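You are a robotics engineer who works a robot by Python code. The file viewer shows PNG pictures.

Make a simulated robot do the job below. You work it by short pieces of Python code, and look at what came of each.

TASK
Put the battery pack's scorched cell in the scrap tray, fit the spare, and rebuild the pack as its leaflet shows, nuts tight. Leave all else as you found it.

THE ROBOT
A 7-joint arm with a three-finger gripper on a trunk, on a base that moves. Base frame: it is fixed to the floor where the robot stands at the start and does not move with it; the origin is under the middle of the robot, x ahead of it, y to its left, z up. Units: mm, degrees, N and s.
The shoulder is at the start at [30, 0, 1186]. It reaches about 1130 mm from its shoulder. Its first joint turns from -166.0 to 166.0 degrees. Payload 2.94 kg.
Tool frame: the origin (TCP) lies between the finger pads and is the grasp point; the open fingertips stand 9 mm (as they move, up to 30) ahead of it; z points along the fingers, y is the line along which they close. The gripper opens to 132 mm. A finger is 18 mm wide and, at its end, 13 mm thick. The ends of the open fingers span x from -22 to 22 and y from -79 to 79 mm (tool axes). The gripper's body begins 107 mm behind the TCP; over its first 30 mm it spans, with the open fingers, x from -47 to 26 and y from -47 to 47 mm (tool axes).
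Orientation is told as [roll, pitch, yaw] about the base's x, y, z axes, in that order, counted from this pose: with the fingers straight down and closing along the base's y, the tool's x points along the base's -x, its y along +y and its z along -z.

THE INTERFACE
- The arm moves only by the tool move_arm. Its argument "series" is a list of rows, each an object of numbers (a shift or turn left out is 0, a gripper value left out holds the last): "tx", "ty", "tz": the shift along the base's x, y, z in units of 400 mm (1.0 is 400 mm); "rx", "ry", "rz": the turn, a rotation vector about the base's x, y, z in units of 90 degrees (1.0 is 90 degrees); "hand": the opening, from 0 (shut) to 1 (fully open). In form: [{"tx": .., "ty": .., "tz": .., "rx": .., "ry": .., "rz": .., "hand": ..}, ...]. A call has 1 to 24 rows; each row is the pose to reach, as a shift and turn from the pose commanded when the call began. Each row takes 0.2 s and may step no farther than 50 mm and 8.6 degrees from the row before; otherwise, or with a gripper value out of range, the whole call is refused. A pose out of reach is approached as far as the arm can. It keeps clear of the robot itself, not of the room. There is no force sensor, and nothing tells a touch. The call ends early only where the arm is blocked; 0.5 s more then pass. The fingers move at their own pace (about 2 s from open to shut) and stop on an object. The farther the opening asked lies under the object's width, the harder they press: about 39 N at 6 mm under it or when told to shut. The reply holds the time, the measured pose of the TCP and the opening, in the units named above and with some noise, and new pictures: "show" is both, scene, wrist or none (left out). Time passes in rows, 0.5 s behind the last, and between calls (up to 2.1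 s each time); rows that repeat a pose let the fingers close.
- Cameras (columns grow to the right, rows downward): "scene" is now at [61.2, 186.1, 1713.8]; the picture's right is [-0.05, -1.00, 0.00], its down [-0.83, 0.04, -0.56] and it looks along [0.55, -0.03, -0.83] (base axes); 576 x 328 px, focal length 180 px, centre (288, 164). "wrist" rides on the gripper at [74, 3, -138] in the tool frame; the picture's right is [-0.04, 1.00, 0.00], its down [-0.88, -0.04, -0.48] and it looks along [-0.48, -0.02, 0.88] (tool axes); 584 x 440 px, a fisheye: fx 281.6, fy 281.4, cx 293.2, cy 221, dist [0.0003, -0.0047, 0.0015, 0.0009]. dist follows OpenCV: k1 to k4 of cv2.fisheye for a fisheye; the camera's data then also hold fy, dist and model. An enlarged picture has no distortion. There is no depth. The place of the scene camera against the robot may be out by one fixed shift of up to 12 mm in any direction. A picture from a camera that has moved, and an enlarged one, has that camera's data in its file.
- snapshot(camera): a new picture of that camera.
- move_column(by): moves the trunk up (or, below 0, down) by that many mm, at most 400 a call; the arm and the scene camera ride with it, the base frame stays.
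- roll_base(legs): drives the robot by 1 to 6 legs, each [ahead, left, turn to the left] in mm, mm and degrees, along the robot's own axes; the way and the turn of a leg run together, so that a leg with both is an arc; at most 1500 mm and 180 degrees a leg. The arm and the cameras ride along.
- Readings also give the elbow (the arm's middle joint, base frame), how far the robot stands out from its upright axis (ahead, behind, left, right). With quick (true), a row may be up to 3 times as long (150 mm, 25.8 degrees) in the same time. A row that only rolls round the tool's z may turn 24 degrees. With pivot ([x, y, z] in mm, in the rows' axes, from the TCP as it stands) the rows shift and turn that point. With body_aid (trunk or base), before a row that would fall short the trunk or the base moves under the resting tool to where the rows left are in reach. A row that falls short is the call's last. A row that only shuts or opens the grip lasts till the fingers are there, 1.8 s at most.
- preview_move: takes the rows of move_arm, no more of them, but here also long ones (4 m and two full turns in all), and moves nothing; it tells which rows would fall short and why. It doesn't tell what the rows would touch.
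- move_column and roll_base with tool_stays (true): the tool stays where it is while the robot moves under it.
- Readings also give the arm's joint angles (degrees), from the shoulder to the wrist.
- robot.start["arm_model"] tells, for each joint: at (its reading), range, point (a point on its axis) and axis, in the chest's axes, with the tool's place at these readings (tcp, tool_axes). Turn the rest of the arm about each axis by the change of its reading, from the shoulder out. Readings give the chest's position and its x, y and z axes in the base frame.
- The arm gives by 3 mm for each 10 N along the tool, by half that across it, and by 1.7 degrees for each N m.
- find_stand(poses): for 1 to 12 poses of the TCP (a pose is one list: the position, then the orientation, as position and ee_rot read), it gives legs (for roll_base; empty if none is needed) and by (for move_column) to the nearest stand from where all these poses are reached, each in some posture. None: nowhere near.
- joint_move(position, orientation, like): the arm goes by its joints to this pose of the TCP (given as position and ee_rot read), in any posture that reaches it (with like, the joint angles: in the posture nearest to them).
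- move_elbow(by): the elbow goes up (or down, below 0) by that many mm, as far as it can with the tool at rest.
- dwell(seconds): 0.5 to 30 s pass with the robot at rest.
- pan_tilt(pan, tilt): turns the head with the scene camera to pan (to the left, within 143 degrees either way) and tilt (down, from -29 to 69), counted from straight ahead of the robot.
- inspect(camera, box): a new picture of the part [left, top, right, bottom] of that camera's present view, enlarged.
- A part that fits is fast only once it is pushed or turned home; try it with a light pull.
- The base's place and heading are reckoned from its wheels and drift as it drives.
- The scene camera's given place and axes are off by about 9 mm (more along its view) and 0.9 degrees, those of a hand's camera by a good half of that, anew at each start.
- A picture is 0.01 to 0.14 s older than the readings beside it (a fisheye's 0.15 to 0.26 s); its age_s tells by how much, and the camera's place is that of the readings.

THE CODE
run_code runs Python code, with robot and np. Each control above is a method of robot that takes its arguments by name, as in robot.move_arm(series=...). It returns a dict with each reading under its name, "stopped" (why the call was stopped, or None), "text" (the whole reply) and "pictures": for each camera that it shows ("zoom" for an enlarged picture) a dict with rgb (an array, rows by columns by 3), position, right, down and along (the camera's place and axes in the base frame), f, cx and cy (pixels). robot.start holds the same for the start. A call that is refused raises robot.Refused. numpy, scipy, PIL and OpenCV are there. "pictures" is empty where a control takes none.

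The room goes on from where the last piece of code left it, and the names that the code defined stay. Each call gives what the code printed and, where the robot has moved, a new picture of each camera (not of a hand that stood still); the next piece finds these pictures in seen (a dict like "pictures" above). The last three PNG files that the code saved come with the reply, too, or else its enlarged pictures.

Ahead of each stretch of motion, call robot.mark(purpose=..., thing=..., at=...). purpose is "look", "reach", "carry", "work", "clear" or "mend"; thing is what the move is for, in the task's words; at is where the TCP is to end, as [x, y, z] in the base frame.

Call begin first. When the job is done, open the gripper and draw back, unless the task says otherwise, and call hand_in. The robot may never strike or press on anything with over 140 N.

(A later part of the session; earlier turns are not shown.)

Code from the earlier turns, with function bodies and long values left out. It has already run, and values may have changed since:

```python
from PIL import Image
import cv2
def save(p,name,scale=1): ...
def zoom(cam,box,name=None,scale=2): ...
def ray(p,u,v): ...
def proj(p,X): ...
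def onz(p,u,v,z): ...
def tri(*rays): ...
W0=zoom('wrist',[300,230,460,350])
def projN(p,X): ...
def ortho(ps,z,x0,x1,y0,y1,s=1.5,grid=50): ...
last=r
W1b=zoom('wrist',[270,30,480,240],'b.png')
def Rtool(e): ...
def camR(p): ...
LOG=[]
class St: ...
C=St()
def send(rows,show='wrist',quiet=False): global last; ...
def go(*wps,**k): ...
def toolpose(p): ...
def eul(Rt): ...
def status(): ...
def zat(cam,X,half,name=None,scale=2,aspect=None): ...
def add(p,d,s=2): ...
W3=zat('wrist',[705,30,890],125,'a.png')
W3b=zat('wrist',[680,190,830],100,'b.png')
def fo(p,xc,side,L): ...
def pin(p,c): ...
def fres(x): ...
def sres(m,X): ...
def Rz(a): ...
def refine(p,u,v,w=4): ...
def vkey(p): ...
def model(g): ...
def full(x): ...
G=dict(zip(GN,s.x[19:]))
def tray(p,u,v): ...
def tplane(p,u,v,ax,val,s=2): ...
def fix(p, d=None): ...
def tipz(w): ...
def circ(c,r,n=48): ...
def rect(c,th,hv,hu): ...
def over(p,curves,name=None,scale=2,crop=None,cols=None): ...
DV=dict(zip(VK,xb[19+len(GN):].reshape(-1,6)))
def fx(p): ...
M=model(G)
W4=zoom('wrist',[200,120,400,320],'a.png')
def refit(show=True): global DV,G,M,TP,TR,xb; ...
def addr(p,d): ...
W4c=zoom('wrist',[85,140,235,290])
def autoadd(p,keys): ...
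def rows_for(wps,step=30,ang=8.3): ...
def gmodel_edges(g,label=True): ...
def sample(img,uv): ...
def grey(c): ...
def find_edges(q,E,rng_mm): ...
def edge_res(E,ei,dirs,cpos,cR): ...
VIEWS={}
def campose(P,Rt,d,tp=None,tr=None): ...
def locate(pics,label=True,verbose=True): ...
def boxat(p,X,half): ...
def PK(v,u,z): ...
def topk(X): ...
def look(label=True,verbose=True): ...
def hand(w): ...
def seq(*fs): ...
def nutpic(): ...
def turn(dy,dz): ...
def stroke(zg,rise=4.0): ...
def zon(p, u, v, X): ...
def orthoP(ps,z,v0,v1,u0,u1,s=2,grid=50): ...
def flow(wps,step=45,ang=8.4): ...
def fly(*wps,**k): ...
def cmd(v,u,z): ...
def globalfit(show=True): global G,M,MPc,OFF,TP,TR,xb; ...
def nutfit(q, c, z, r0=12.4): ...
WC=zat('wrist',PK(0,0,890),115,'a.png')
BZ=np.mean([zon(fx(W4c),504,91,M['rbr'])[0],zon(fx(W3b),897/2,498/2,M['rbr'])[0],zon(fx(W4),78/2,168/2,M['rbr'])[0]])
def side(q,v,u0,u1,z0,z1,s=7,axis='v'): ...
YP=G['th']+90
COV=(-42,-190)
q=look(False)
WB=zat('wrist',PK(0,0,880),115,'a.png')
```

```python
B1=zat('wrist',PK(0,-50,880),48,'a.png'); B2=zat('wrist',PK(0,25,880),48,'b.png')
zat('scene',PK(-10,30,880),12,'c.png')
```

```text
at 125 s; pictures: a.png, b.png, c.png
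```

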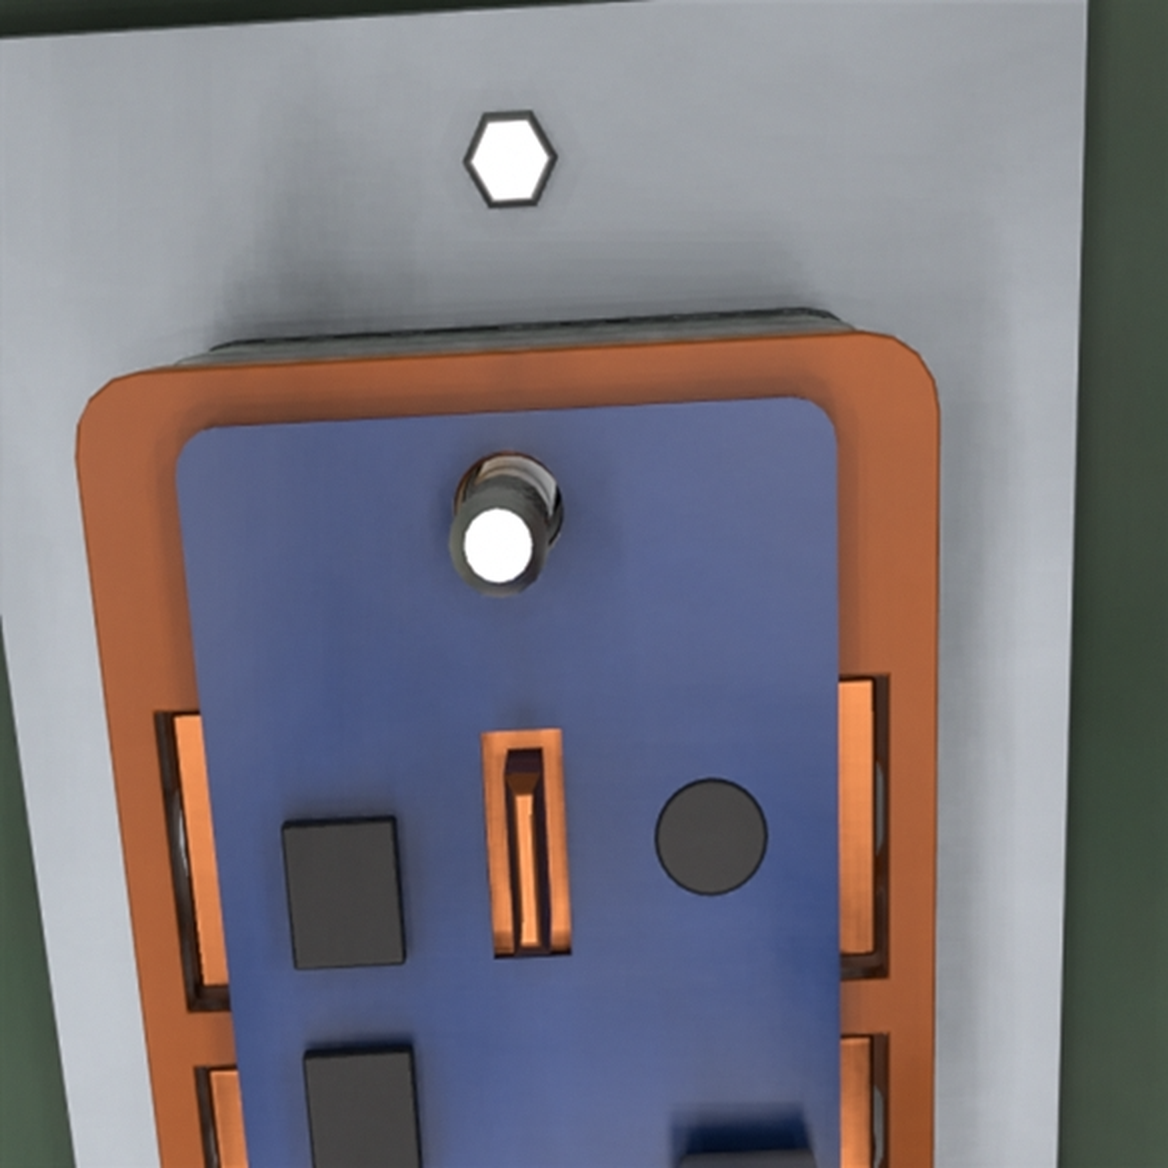

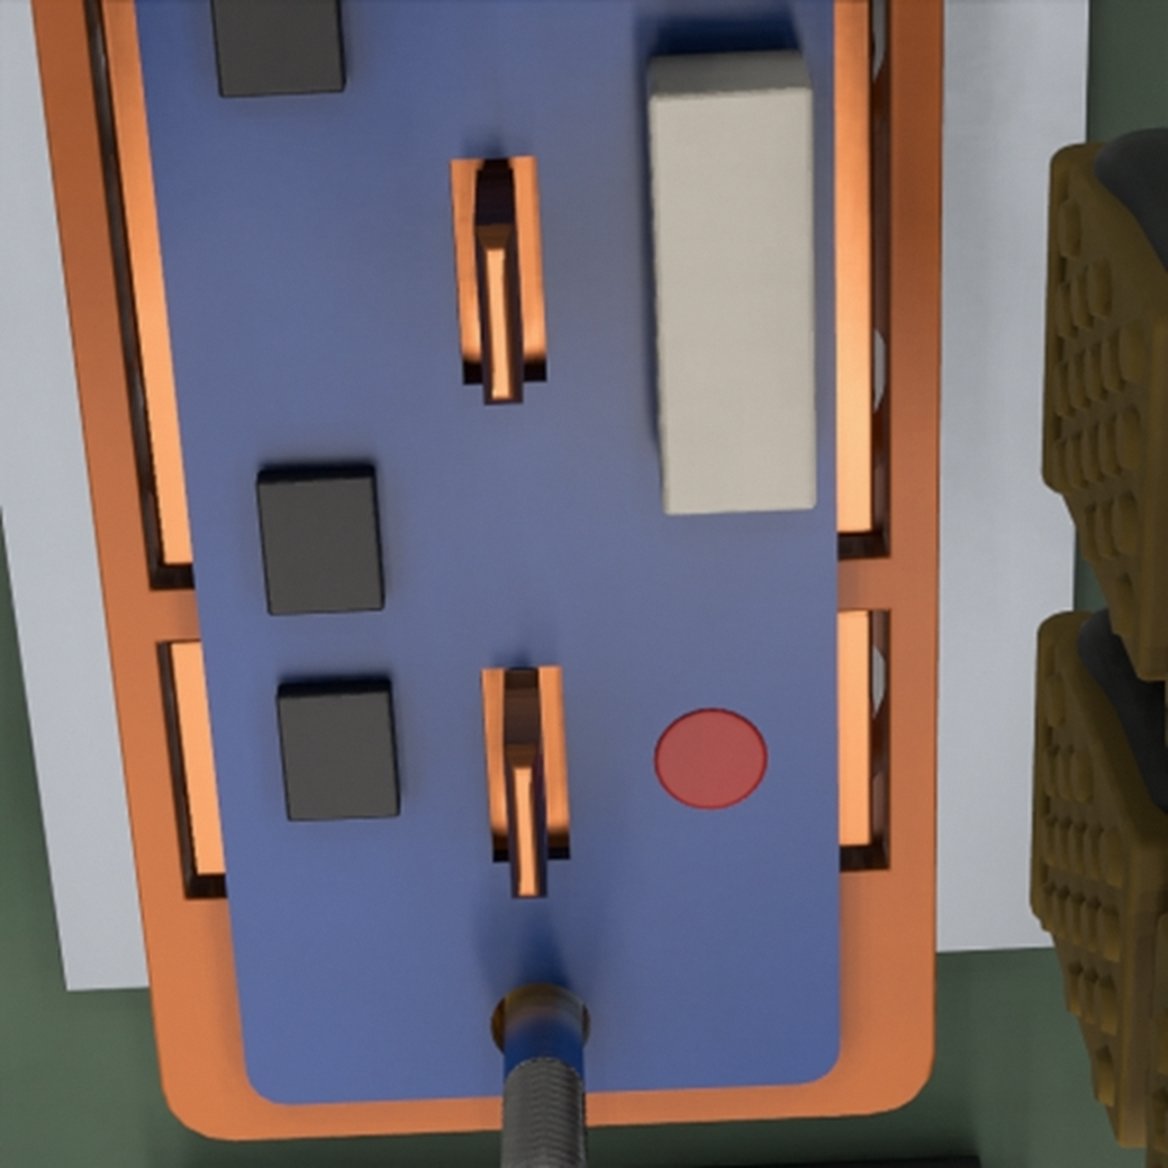

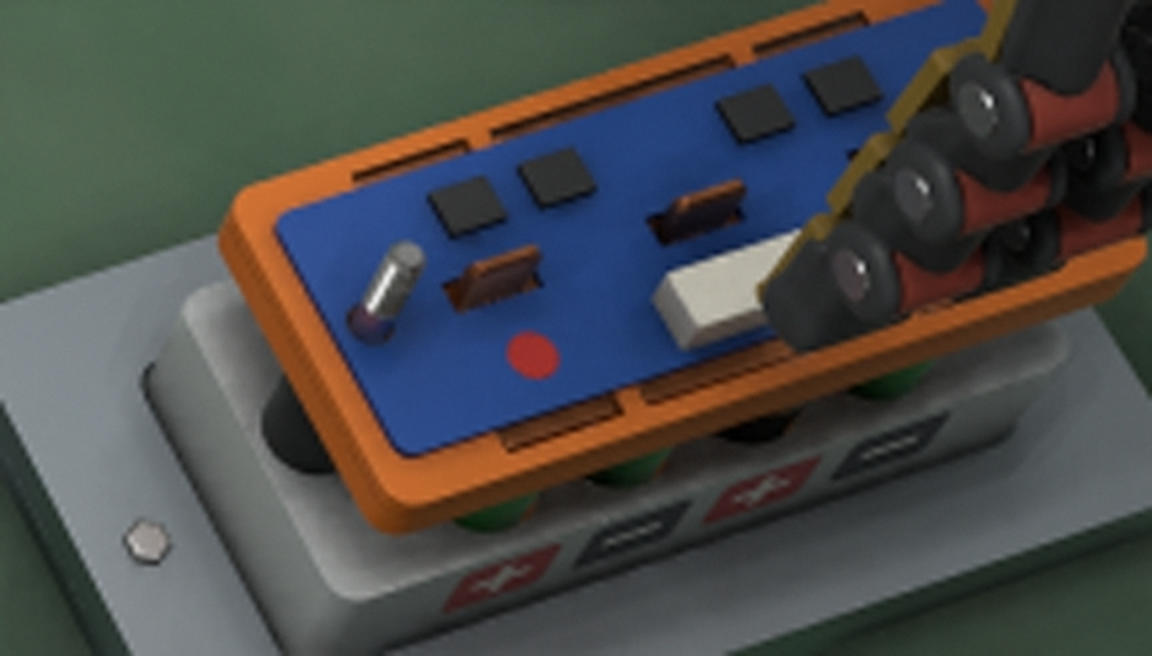

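```python
def PP(p,u,v,z,s=2): return topk(onz(fx(p),u/s,v/s,z))
def PU(p,u,v,uu,s=2):
    o,d=ray(fx(p),u/s,v/s); o=topk(o); d=Rz(G['th']).T@d; return o+d*(uu-o[1])/d[1]
print('left hole z',PU(B2,541,1023,58.1),'right hole',PP(B1,509,510,879.5))
print('stud tops',PU(WB,570,988,58.1),PP(B1,498,545,903.5))
print('frame ends',PP(B1,510,351,877.7),PP(B2,540,1129,877.7),'sides',PP(B1,77,450,877.7),PP(B1,940,420,877.7),PP(B2,158,1060,877.7),PP(B2,934,1050,877.7))
print('board ends',PP(B1,510,410,879.5),PP(B2,450,1099,879.5),'sides',PP(B1,177,470,879.5),PP(B1,837,440,879.5),PP(B2,245,1050,879.5),PP(B2,840,1040,879.5))
print('slots',PP(B1,482,733,879.5),PP(B1,572,955,879.5),PP(B2,451,159,879.5),PP(B2,547,381,879.5),PP(B2,482,668,879.5),PP(B2,570,858,879.5))
print('pockets',PP(B1,155,712,877.7),PP(B1,889,977,877.7),PP(B1,195,1067,877.7),PP(B2,889,557,877.7),PP(B2,157,642,877.7),PP(B2,889,868,877.7))
print('plates',PP(B1,174,714,875.5),PP(B1,874,952,875.5),PP(B2,170,642,875.5),PP(B2,870,844,875.5))
print('tab top mid',PU(B2,499,326,0),'left',PU(B2,526,830,36), 'conn',PU(B2,735,300,0))
for z in(887,889): print(z,PP(B2,487,250,z),PP(B2,508,398,z),PP(B2,516,768,z),PP(B2,535,893,z),PP(B1,517,795,z),PP(B1,536,945,z),'conn',PP(B2,652,95,z),PP(B2,815,508,z))
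print('hole',PP(B1,454,510,879.5),PP(B1,564,510,879.5))
# wooden rest
R1=[(W3,(29,41)),(W3,(88,221))]
RS=zat('wrist',PK(128,38,810),60,'a.png')
Image.fromarray(orthoP([fx(W1b)],811,90,170,-20,100,6,10)).save('b.png');Image.fromarray(orthoP([fx(RS)],811,90,170,-20,100,6,10)).save('c.png')
```

```text
left hole z [  0.56  58.1  878.31] right hole [  0.05 -58.78 879.5 ]
stud tops [  0.45  58.1  903.44] [  0.16 -58.49 903.5 ]
frame ends [ -0.58 -68.24 877.7 ] [  1.14  67.89 877.7 ] sides [ 28.79 -63.82 877.7 ] [-28.99 -62.66 877.7 ] [ 29.37  60.24 877.7 ] [-28.62  62.37 877.7 ]
board ends [ -0.41 -64.81 879.5 ] [  7.65  63.67 879.5 ] sides [ 22.   -62.35 879.5 ] [-21.97 -61.9  879.5 ] [ 22.54  58.57 879.5 ] [-21.48  59.98 879.5 ]
slots [  2.83 -44.74 879.5 ] [ -2.6  -29.33 879.5 ] [  2.99  -8.36 879.5 ] [ -2.43   7.15 879.5 ] [  3.15  28.12 879.5 ] [ -2.26  43.56 879.5 ]
pockets [ 25.59 -47.06 877.7 ] [-25.52 -26.2  877.7 ] [ 25.67 -22.3  877.7 ] [-25.34  21.95 877.7 ] [ 25.81  25.8  877.7 ] [-25.29  46.59 877.7 ]
plates [ 24.6  -46.59 875.5 ] [-24.64 -27.58 875.5 ] [ 25.23  26.87 875.5 ] [-24.12  45.76 875.5 ]
tab top mid [  0.29   0.   888.13] left [  0.48  36.   888.9 ] conn [-14.81   0.   885.46]
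887 [  0.79  -4.67 887.  ] [  0.02   5.32 887.  ] [  0.97  32.19 887.  ] [  0.18  42.05 887.  ] [  0.43 -41.66 887.  ] [ -0.26 -31.69 887.  ] conn [ -9.95 -14.08 887.  ] [-19.64  14.02 887.  ]
889 [  0.72  -5.34 889.  ] [ -0.04   4.55 889.  ] [  0.9   31.15 889.  ] [  0.12  40.91 889.  ] [  0.37 -41.97 889.  ] [ -0.31 -32.1  889.  ] conn [ -9.91 -14.66 889.  ] [-19.5   13.16 889.  ]
hole [  3.73 -58.97 879.5 ] [ -3.64 -58.59 879.5 ]
at 125 s; pictures: a.png, b.png, c.png
```

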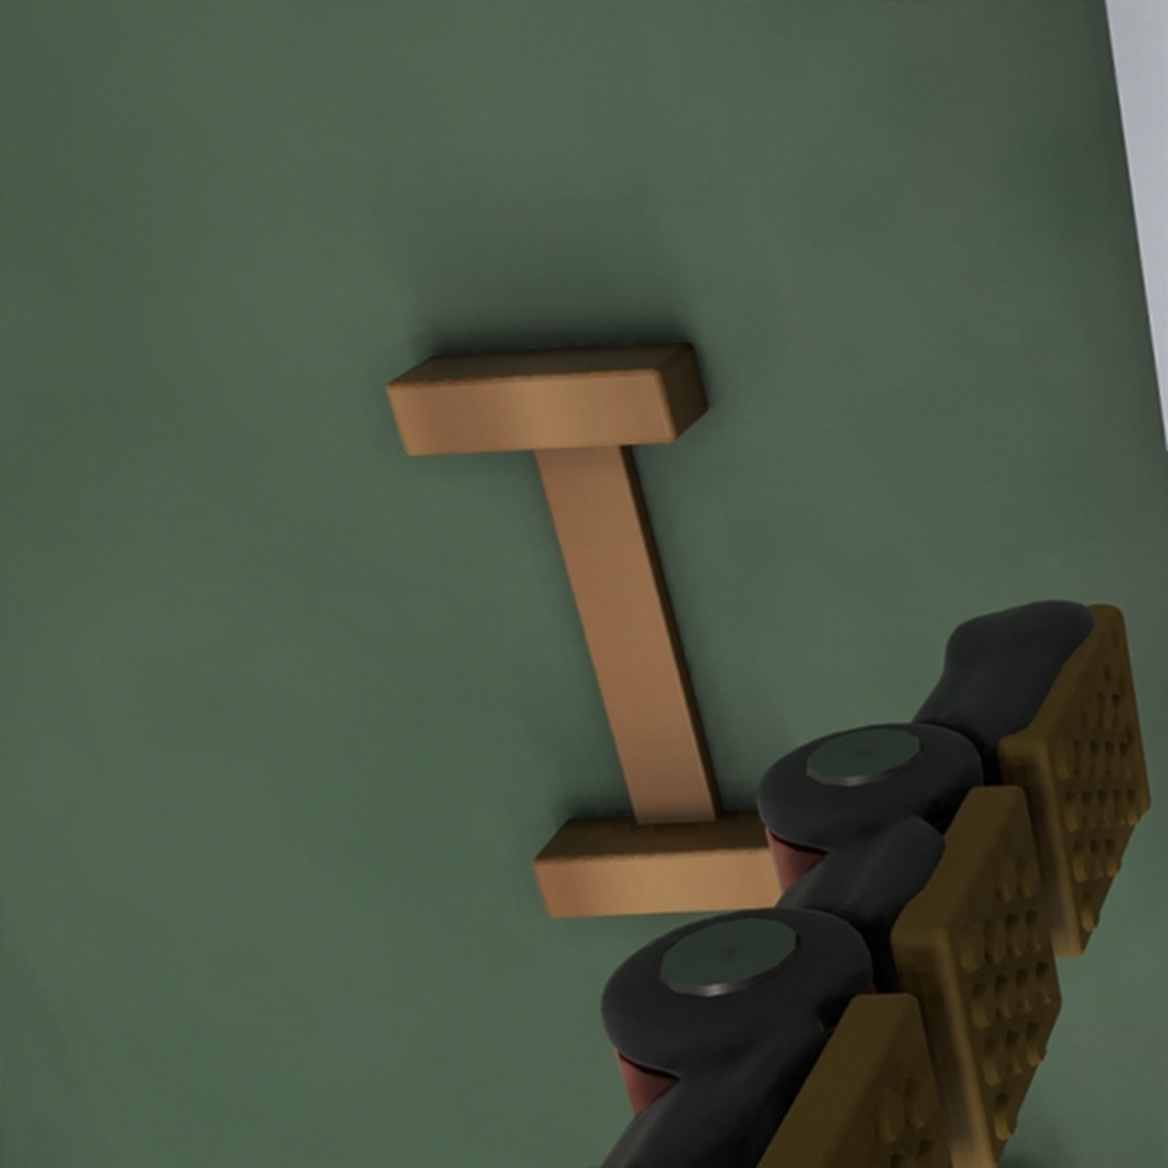

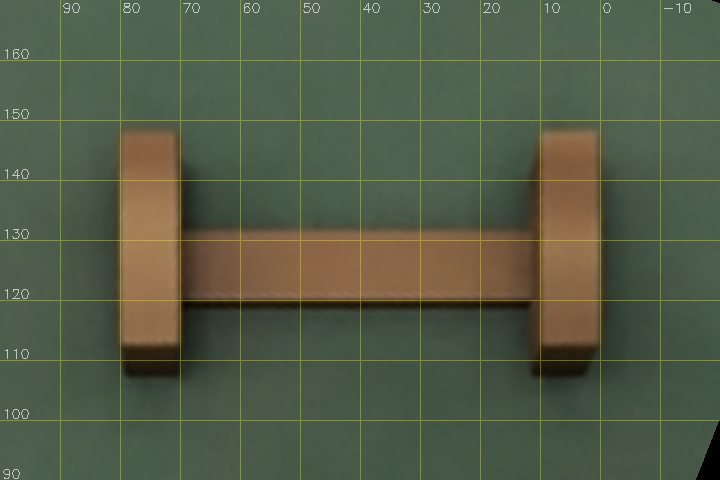

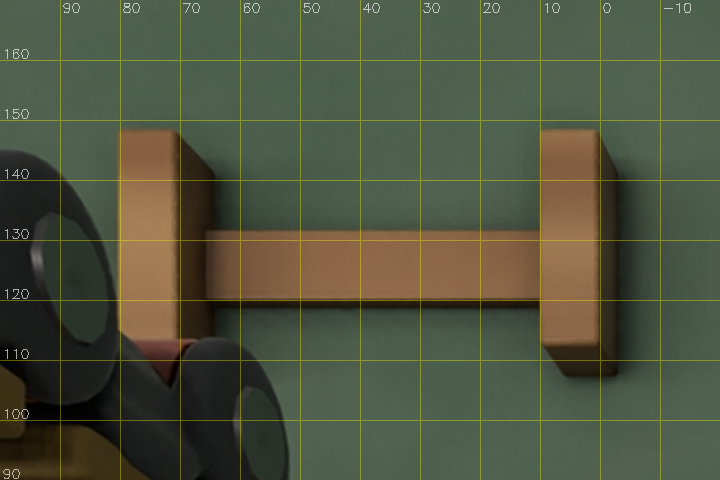

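```python
def here(verbose=False):
    global Q
    FREE_=None
    Q=look(False,verbose); k=topk(Q['P']); e=eul(Q['Rt']); tl=Rz(G['th']).T@Q['Rt'][:,2]
    print('at v,u,z',k,'yaw-pack',round(((e[2]-YP+180)%360)-180,2),'lean(v,u) deg',np.degrees(tl[:2]),'P-cmd',Q['P']-C.p,'w',last['width']); return k
def tipat(q,d=29.7): return topk(q['P']+q['Rt'][:,2]*d)
def nudge(dv,du,dz): return C.p+Rz(G['th'])@[dv,du,dz]
OFF=np.array([-0.4,-0.1,0.8])
fly((cmd(0.3,-0.3,911.5),YP+0.1,53,18))
here(); print(tipat(Q)); BG0=zat('wrist',PK(0,0,880),75,'a.png')
```

```text
t 126.8 cmd [712.4   14.11 910.7 ] 105.66 53 | cam-tool [711.95  15.81 910.78] [  0.02   0.02 105.37] | read [712.9, 15.7, 911.8] [0.1, 0.0, 105.3] w 52.8 j [19.9, 8.6, 40.6, 103.3, 0.0, 27.3, -125.7] chest z 1191.7
at v,u,z [  1.09   0.8  910.87] yaw-pack -0.19 lean(v,u) deg [-0.03 -0.01] P-cmd [0.06 1.17 0.17] w 52.8
[  1.07   0.79 881.17]
at 127 s; pictures: scene, wrist, a.png
```

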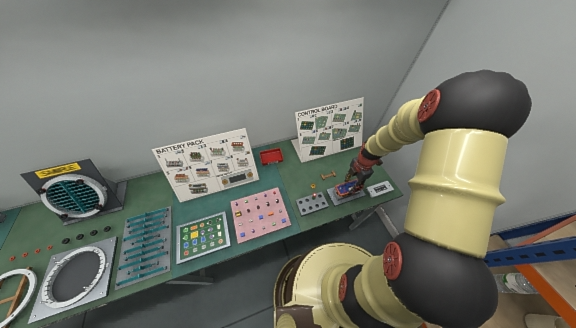

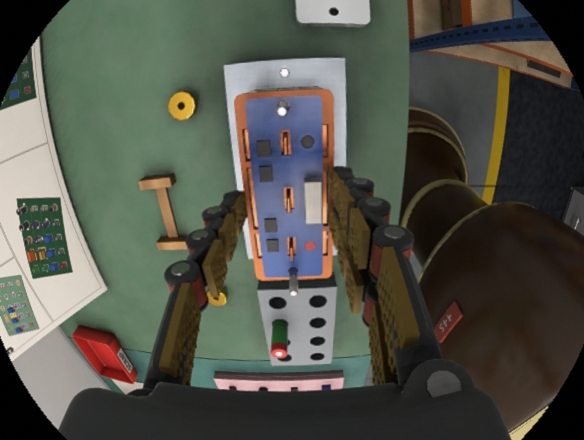

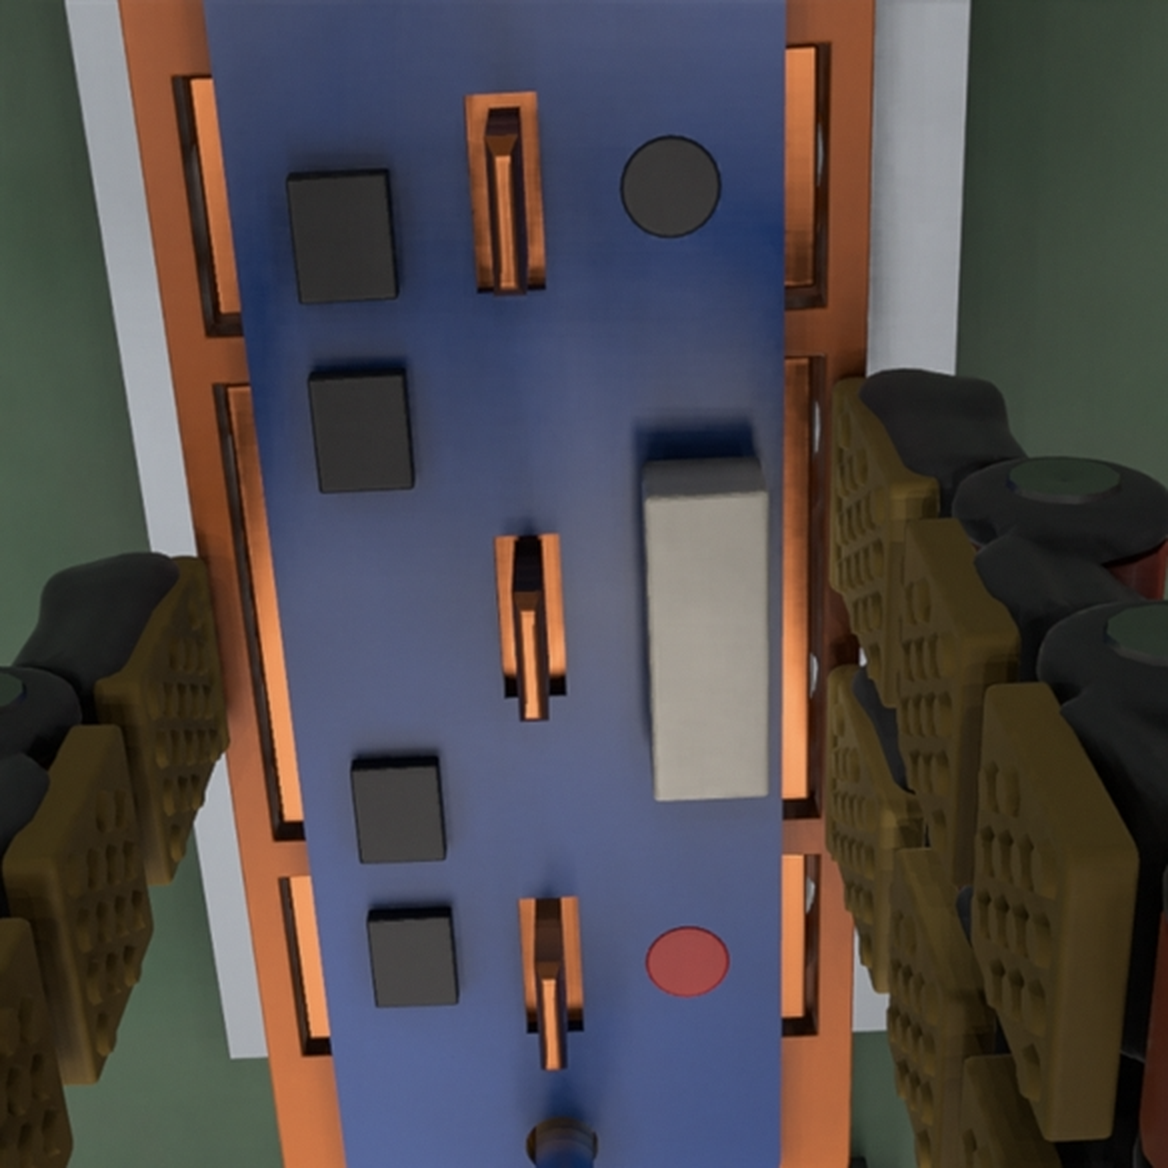

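```python
go((nudge(-0.8,-0.8,-4.7),C.yaw+0.2,None,3),(None,None,None))
here(); print(tipat(Q))
send(hand(39)); here(); BOARD_GRIP=(C.p.copy(),Q['P'].copy()); BG1=zat('wrist',PK(0,0,880),75,'a.png')
robot.mark(purpose='carry',thing='board of the battery pack',at=list(PK(130,40,841)))
fly((nudge(0,0,6.5),None,None,3.5)); here(); BG2=zoom('wrist',[213,123,363,273],'b.png'); zat('scene',PK(-10,30,880),14,'c.png')
```

```text
t 127.5 cmd [711.85  13.13 906.  ] 105.86 53 | cam-tool [711.64  15.2  908.23] [ -0.03   0.05 105.89] | read [713.2, 14.9, 908.6] [0.0, -0.1, 105.9] w 52.8 j [20.1, 8.9, 40.7, 103.1, 0.1, 27.1, -126.5] chest z 1191.8
at v,u,z [  0.6   -0.15 908.49] yaw-pack 0.32 lean(v,u) deg [-0.01  0.01] P-cmd [0.41 1.11 2.49] w 52.8
[  0.6   -0.14 878.79]
t 129.8 cmd [711.85  13.13 906.  ] 105.86 39 | cam-tool [710.52  15.09 909.34] [ -0.13   0.13 105.89] | read [711.2, 14.1, 910.2] [-0.2, -0.1, 105.8] w 39.3 j [20.2, 8.6, 40.7, 103.3, 0.2, 27.0, -126.7] chest z 1191.4
at v,u,z [ -0.14  -0.27 909.24] yaw-pack 0.36 lean(v,u) deg [ 0.16 -0.03] P-cmd [-0.28  0.8   3.24] w 39.3
t 130.6 cmd [711.85  13.13 912.5 ] 105.86 39 | cam-tool [709.4   14.2  913.52] [  0.04  -0.1  105.86] | read [711.0, 13.1, 913.2] [0.1, -0.1, 105.8] w 38.8 j [20.2, 8.4, 40.4, 103.4, 0.2, 27.7, -126.6] chest z 1191.9
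at v,u,z [ -0.67  -0.35 912.41] yaw-pack 0.27 lean(v,u) deg [-0.02  0.11] P-cmd [-0.76  0.58 -0.09] w 38.8
at 131 s; pictures: scene, wrist, a.png, b.png, c.png
```

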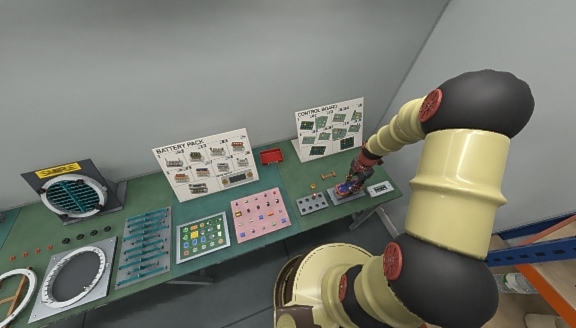

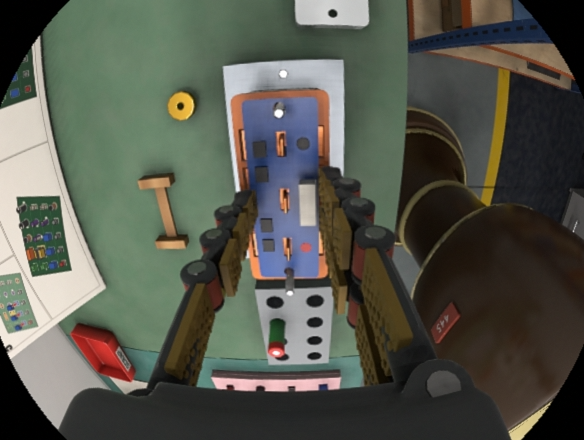

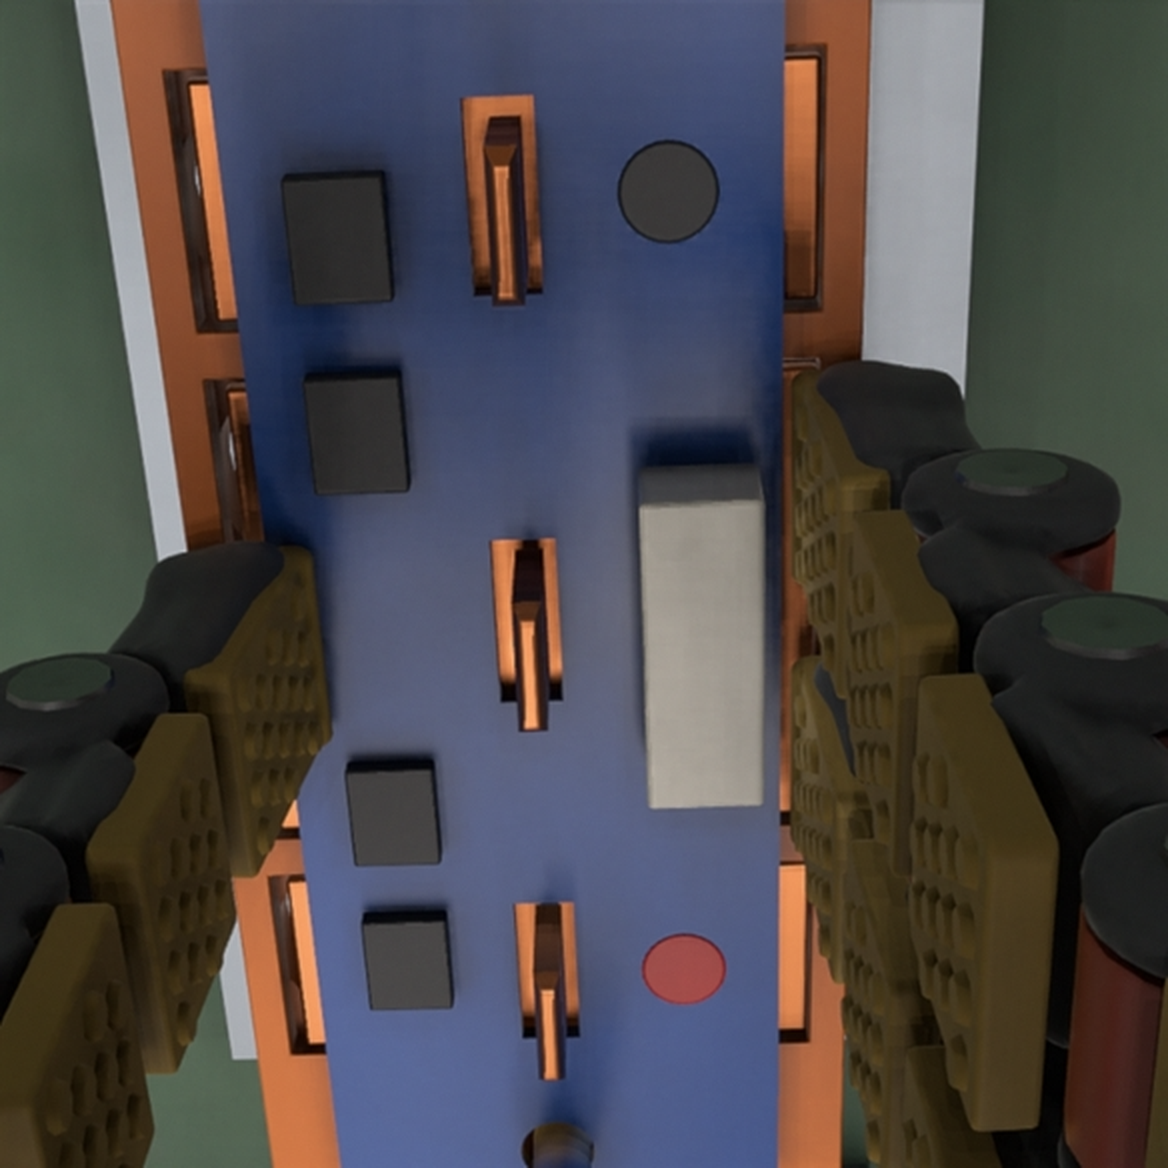

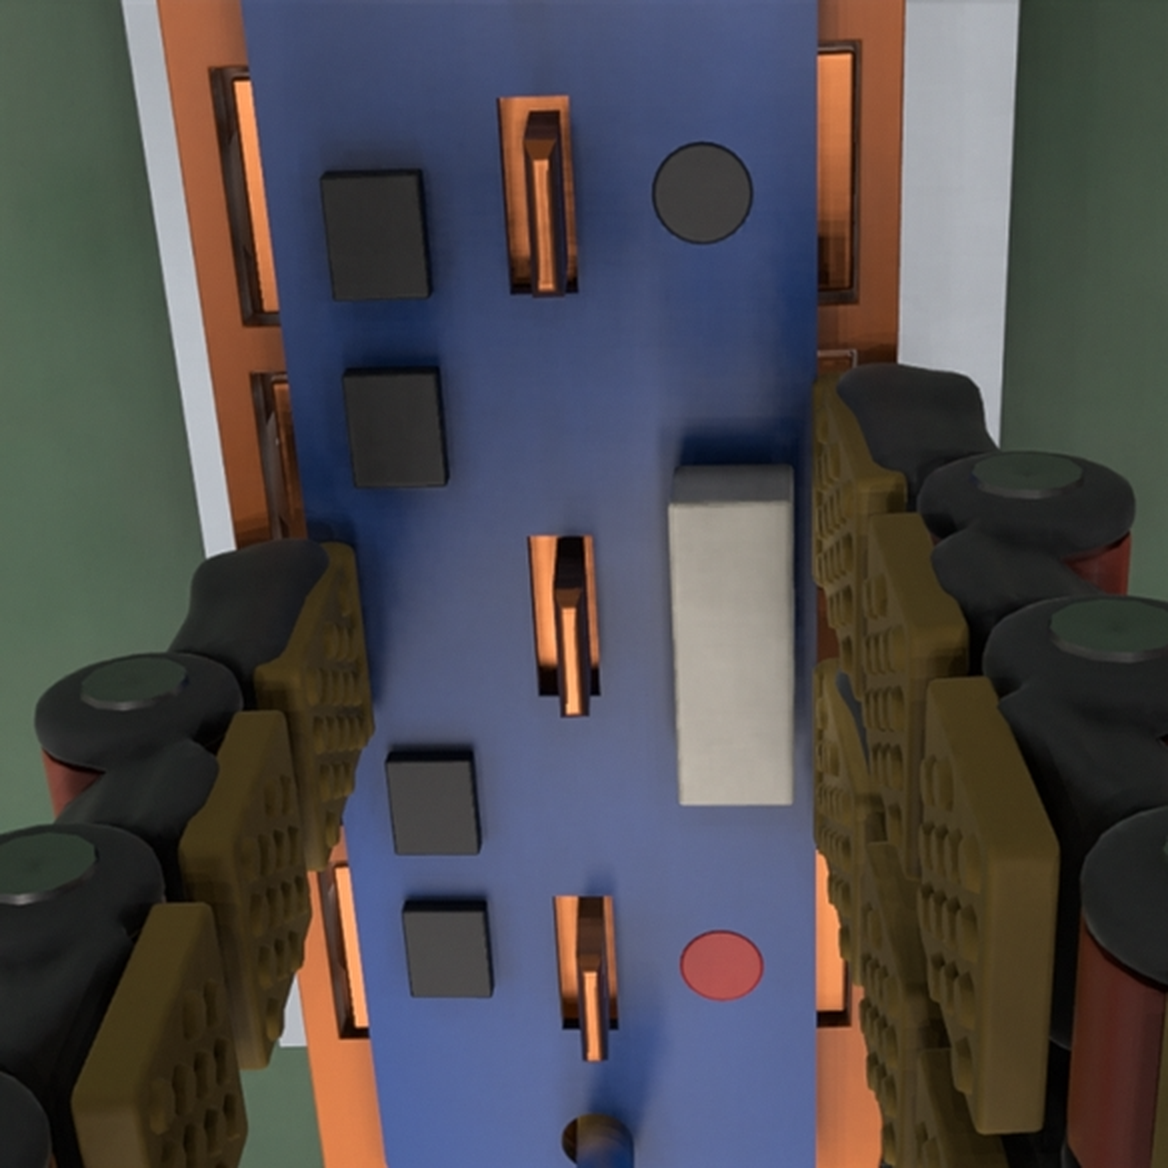

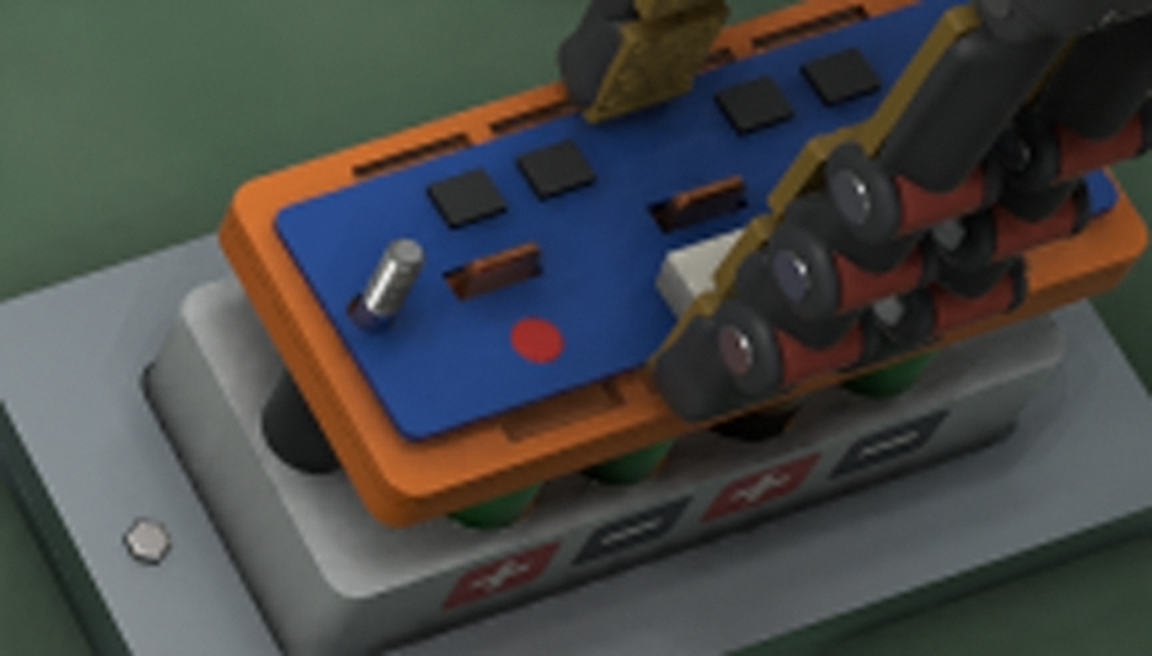

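```python
T1=zoom('wrist',[215,180,275,240],'a.png'); T2=zoom('wrist',[300,155,370,225],'b.png'); zoom('wrist',[240,80,340,180],'c.png')
```

```text
at 131 s; pictures: a.png, b.png, c.png
```

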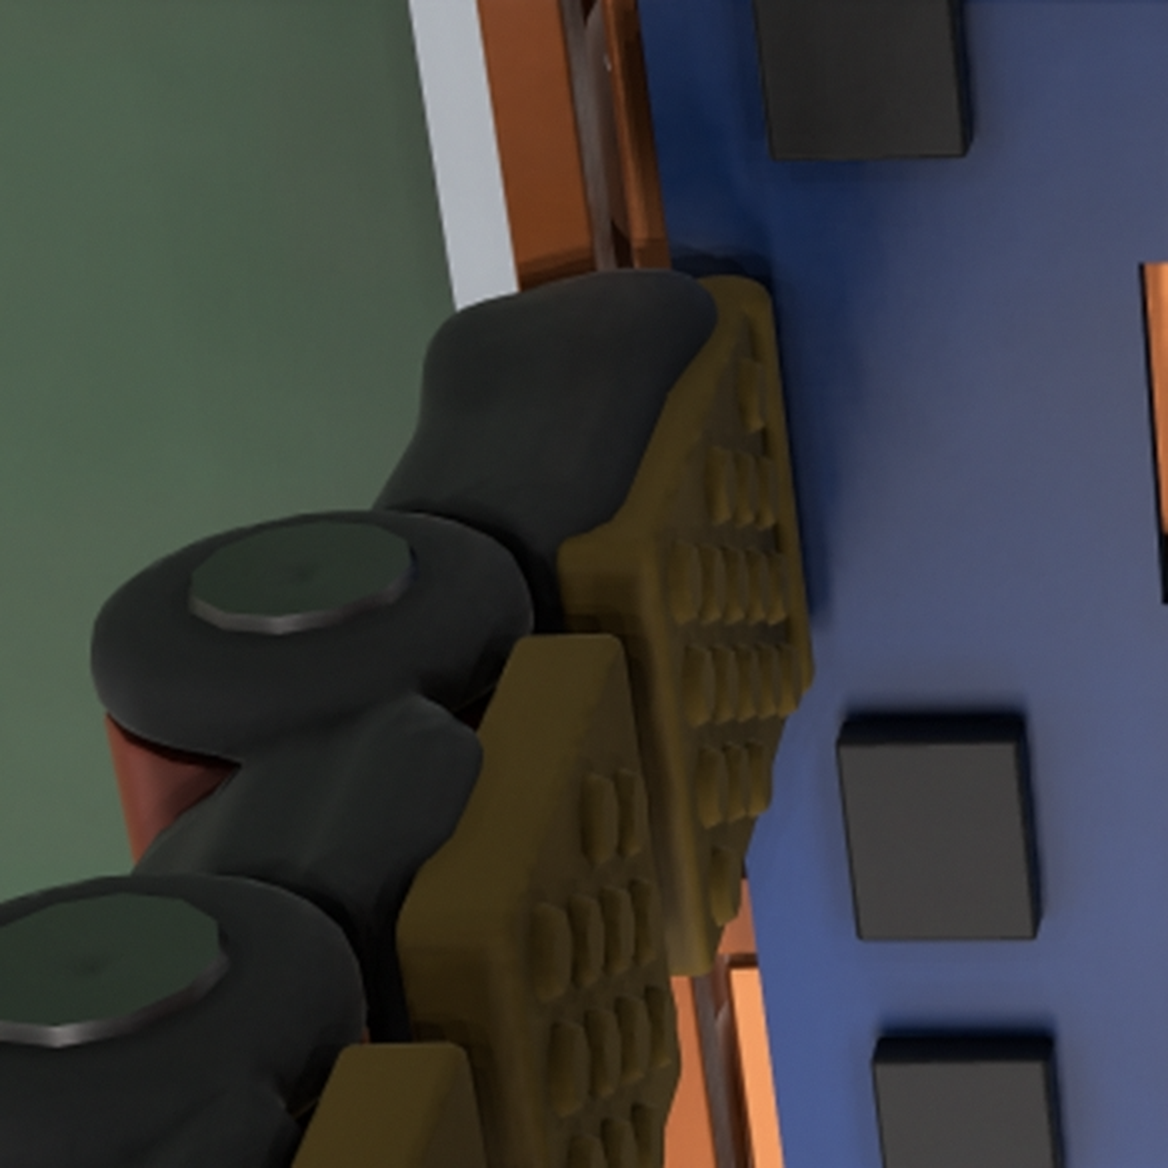

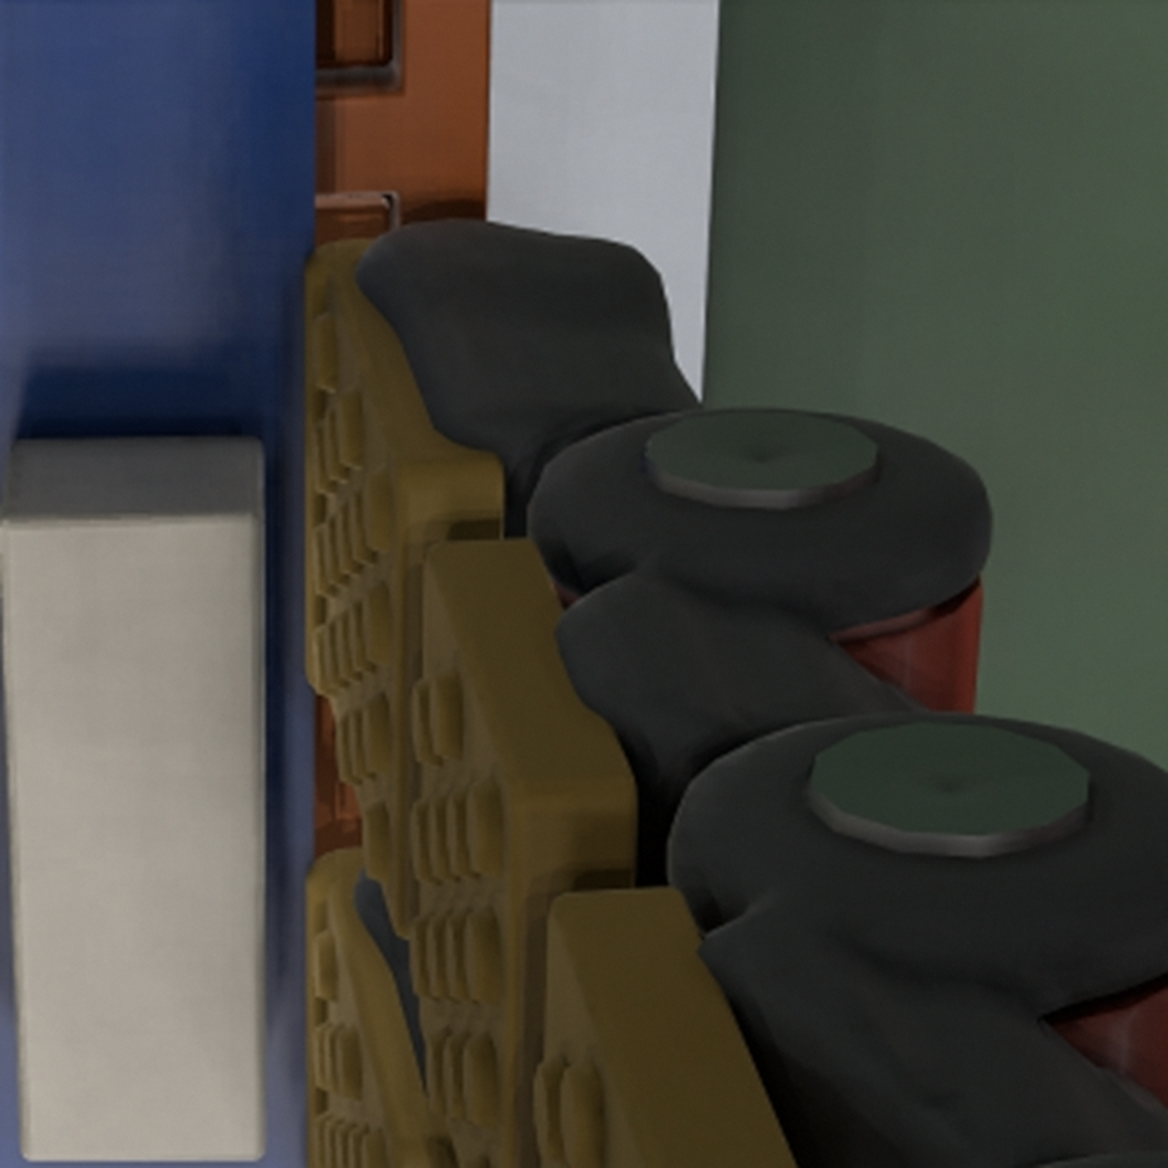

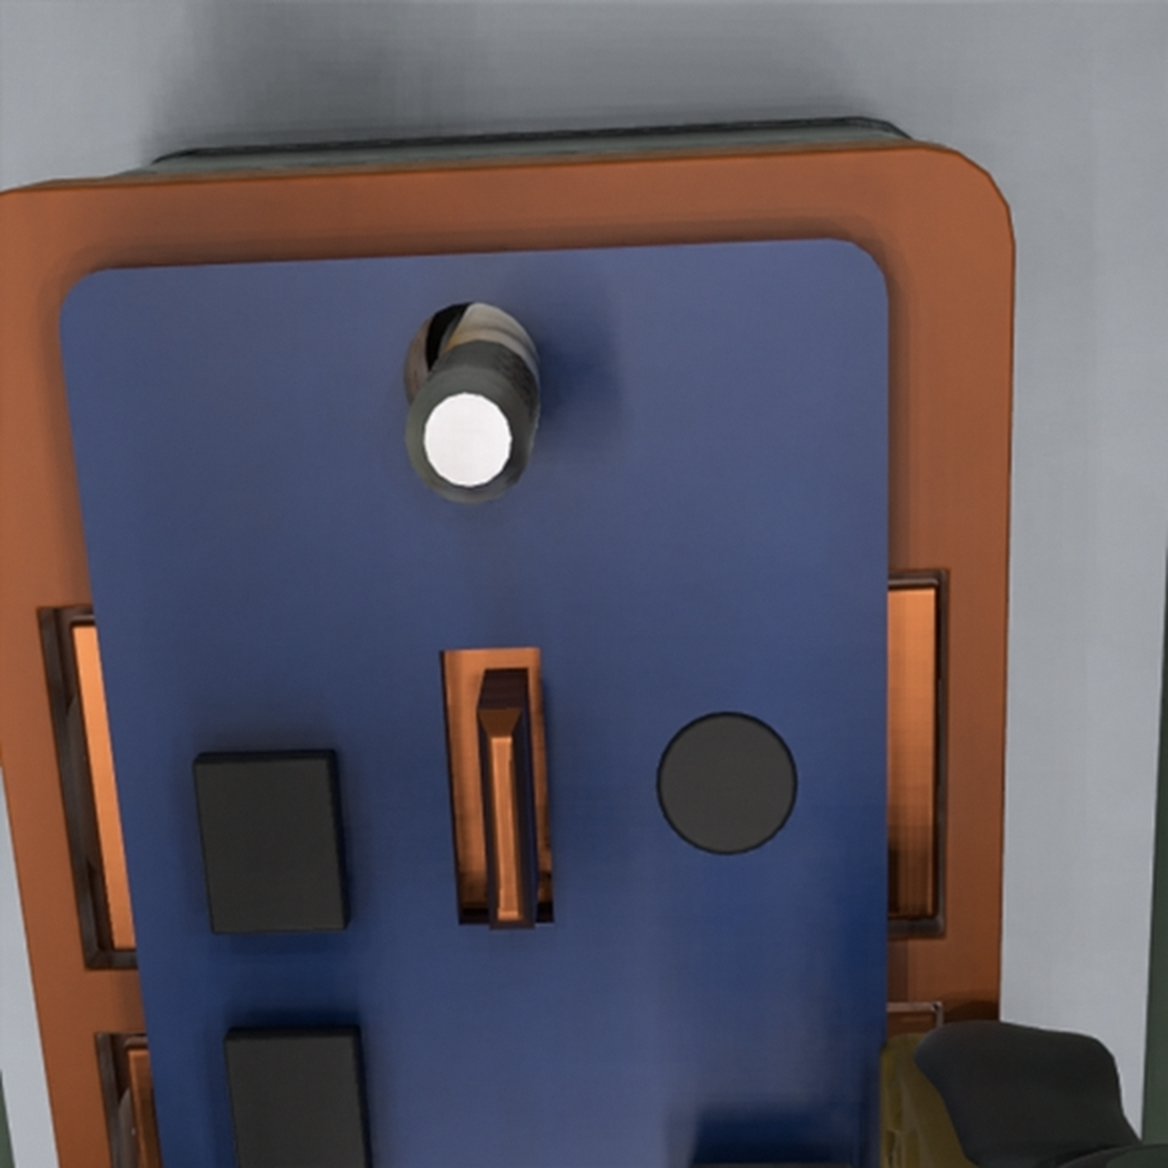

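```python
for nm,p,L in (('BG0',BG0,[(466,95),(546,288),(519,899),(583,1031)]),('BG1',BG1,[(461,98),(544,293),(514,903),(580,1038)])):
    print(nm,'slots',[PP(p,u,v,879.3) for u,v in L])
print('pocket',PP(BG0,173,76,877.7),PP(BG0,830,43,877.7),PP(BG1,163,70,877.7),PP(BG1,828,45,877.7))
# pad corners in tool frame (tip near, base near) assuming known x
for nm,p,L in (('BG0',BG0,[((205,560),8.6),((229,745),-8.6),((836,383),21.6),((830,590),4.4),((832,672),-4.4),((826,840),-21.6),((133,683),8.6),((906,480),21.6)]),('BG1',BG1,[((312,550),8.6),((331,735),-8.6),((795,376),21.6),((792,580),4.4),((795,662),-4.4),((791,830),-21.6),((222,674),8.6),((858,478),21.6)])):
    print(nm); [print('  ',tplane(p,*uv,0,x)) for uv,x in L]
```

```text
BG0 slots [array([  2.76, -44.67, 879.3 ]), array([ -2.61, -29.32, 879.3 ]), array([  3.12,  28.48, 879.3 ]), array([ -2.21,  43.92, 879.3 ])]
BG1 slots [array([  3.69, -45.15, 879.3 ]), array([ -1.95, -29.76, 879.3 ]), array([  3.72,  27.75, 879.3 ]), array([ -1.83,  43.43, 879.3 ])]
pocket [ 25.55 -47.   877.7 ] [-25.58 -46.81 877.7 ] [ 26.65 -47.9  877.7 ] [-24.63 -47.62 877.7 ]
BG0
   [  8.6  -26.75  29.88]
   [ -8.6  -26.66  28.64]
   [21.6  26.96 29.87]
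   [ 4.4  26.39 27.15]
   [-4.4  26.96 29.45]
   [-21.6   26.69  29.75]
   [  8.6  -28.48   5.69]
   [21.6  29.2   6.49]
BG1
   [  8.6  -18.86  29.13]
   [ -8.6  -18.94  28.11]
   [21.6  22.26 29.98]
   [ 4.4  21.84 27.86]
   [-4.4  22.32 30.12]
   [-21.6   22.01  30.34]
   [  8.6  -22.89   5.11]
   [21.6  24.46  5.62]
at 131 s; pictures: none, as the robot has not moved
```

```python
robot.mark(purpose='mend',thing='board of the battery pack',at=list(PK(1,0,912)))
send(seq(lambda:[(nudge(0,0,-3.0),C.yaw,C.w)],lambda:hand(52)),quiet=True)
YM=YP-180
fly((nudge(0,0,16),None,None,9),(nudge(0.5,0,24),YM,None),(nudge(1.0,0,3.5),YM,None,10))
def here(verbose=False):
    global Q
    Q=look(False,verbose); k=topk(Q['P']); e=eul(Q['Rt']); tl=Rz(G['th']).T@Q['Rt'][:,2]
    print('at v,u,z',k,'yaw-pack',round(((e[2]-YP+45)%90)-45,2),'lean(v,u) deg',np.degrees(tl[:2]),'P-cmd',Q['P']-C.p,'w',last['width']); return k
here(); BG3=zat('wrist',PK(0,0,880),75,'a.png')
```

```text
t 137.9 cmd [712.81  13.39 913.  ] -74.44 52 | cam-tool [713.38  13.81 913.57] [ -0.17   0.11 -74.54] | read [713.1, 13.2, 914.5] [-0.1, -0.1, -74.5] w 51.9 j [20.2, 8.5, 40.5, 103.2, 0.1, 27.9, 53.8] chest z 1192.0
at v,u,z [  0.5   -0.85 914.05] yaw-pack -0.04 lean(v,u) deg [-0.23  0.14] P-cmd [-0.47  0.14  1.05] w 51.9
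at 138 s; pictures: scene, wrist, a.png
```

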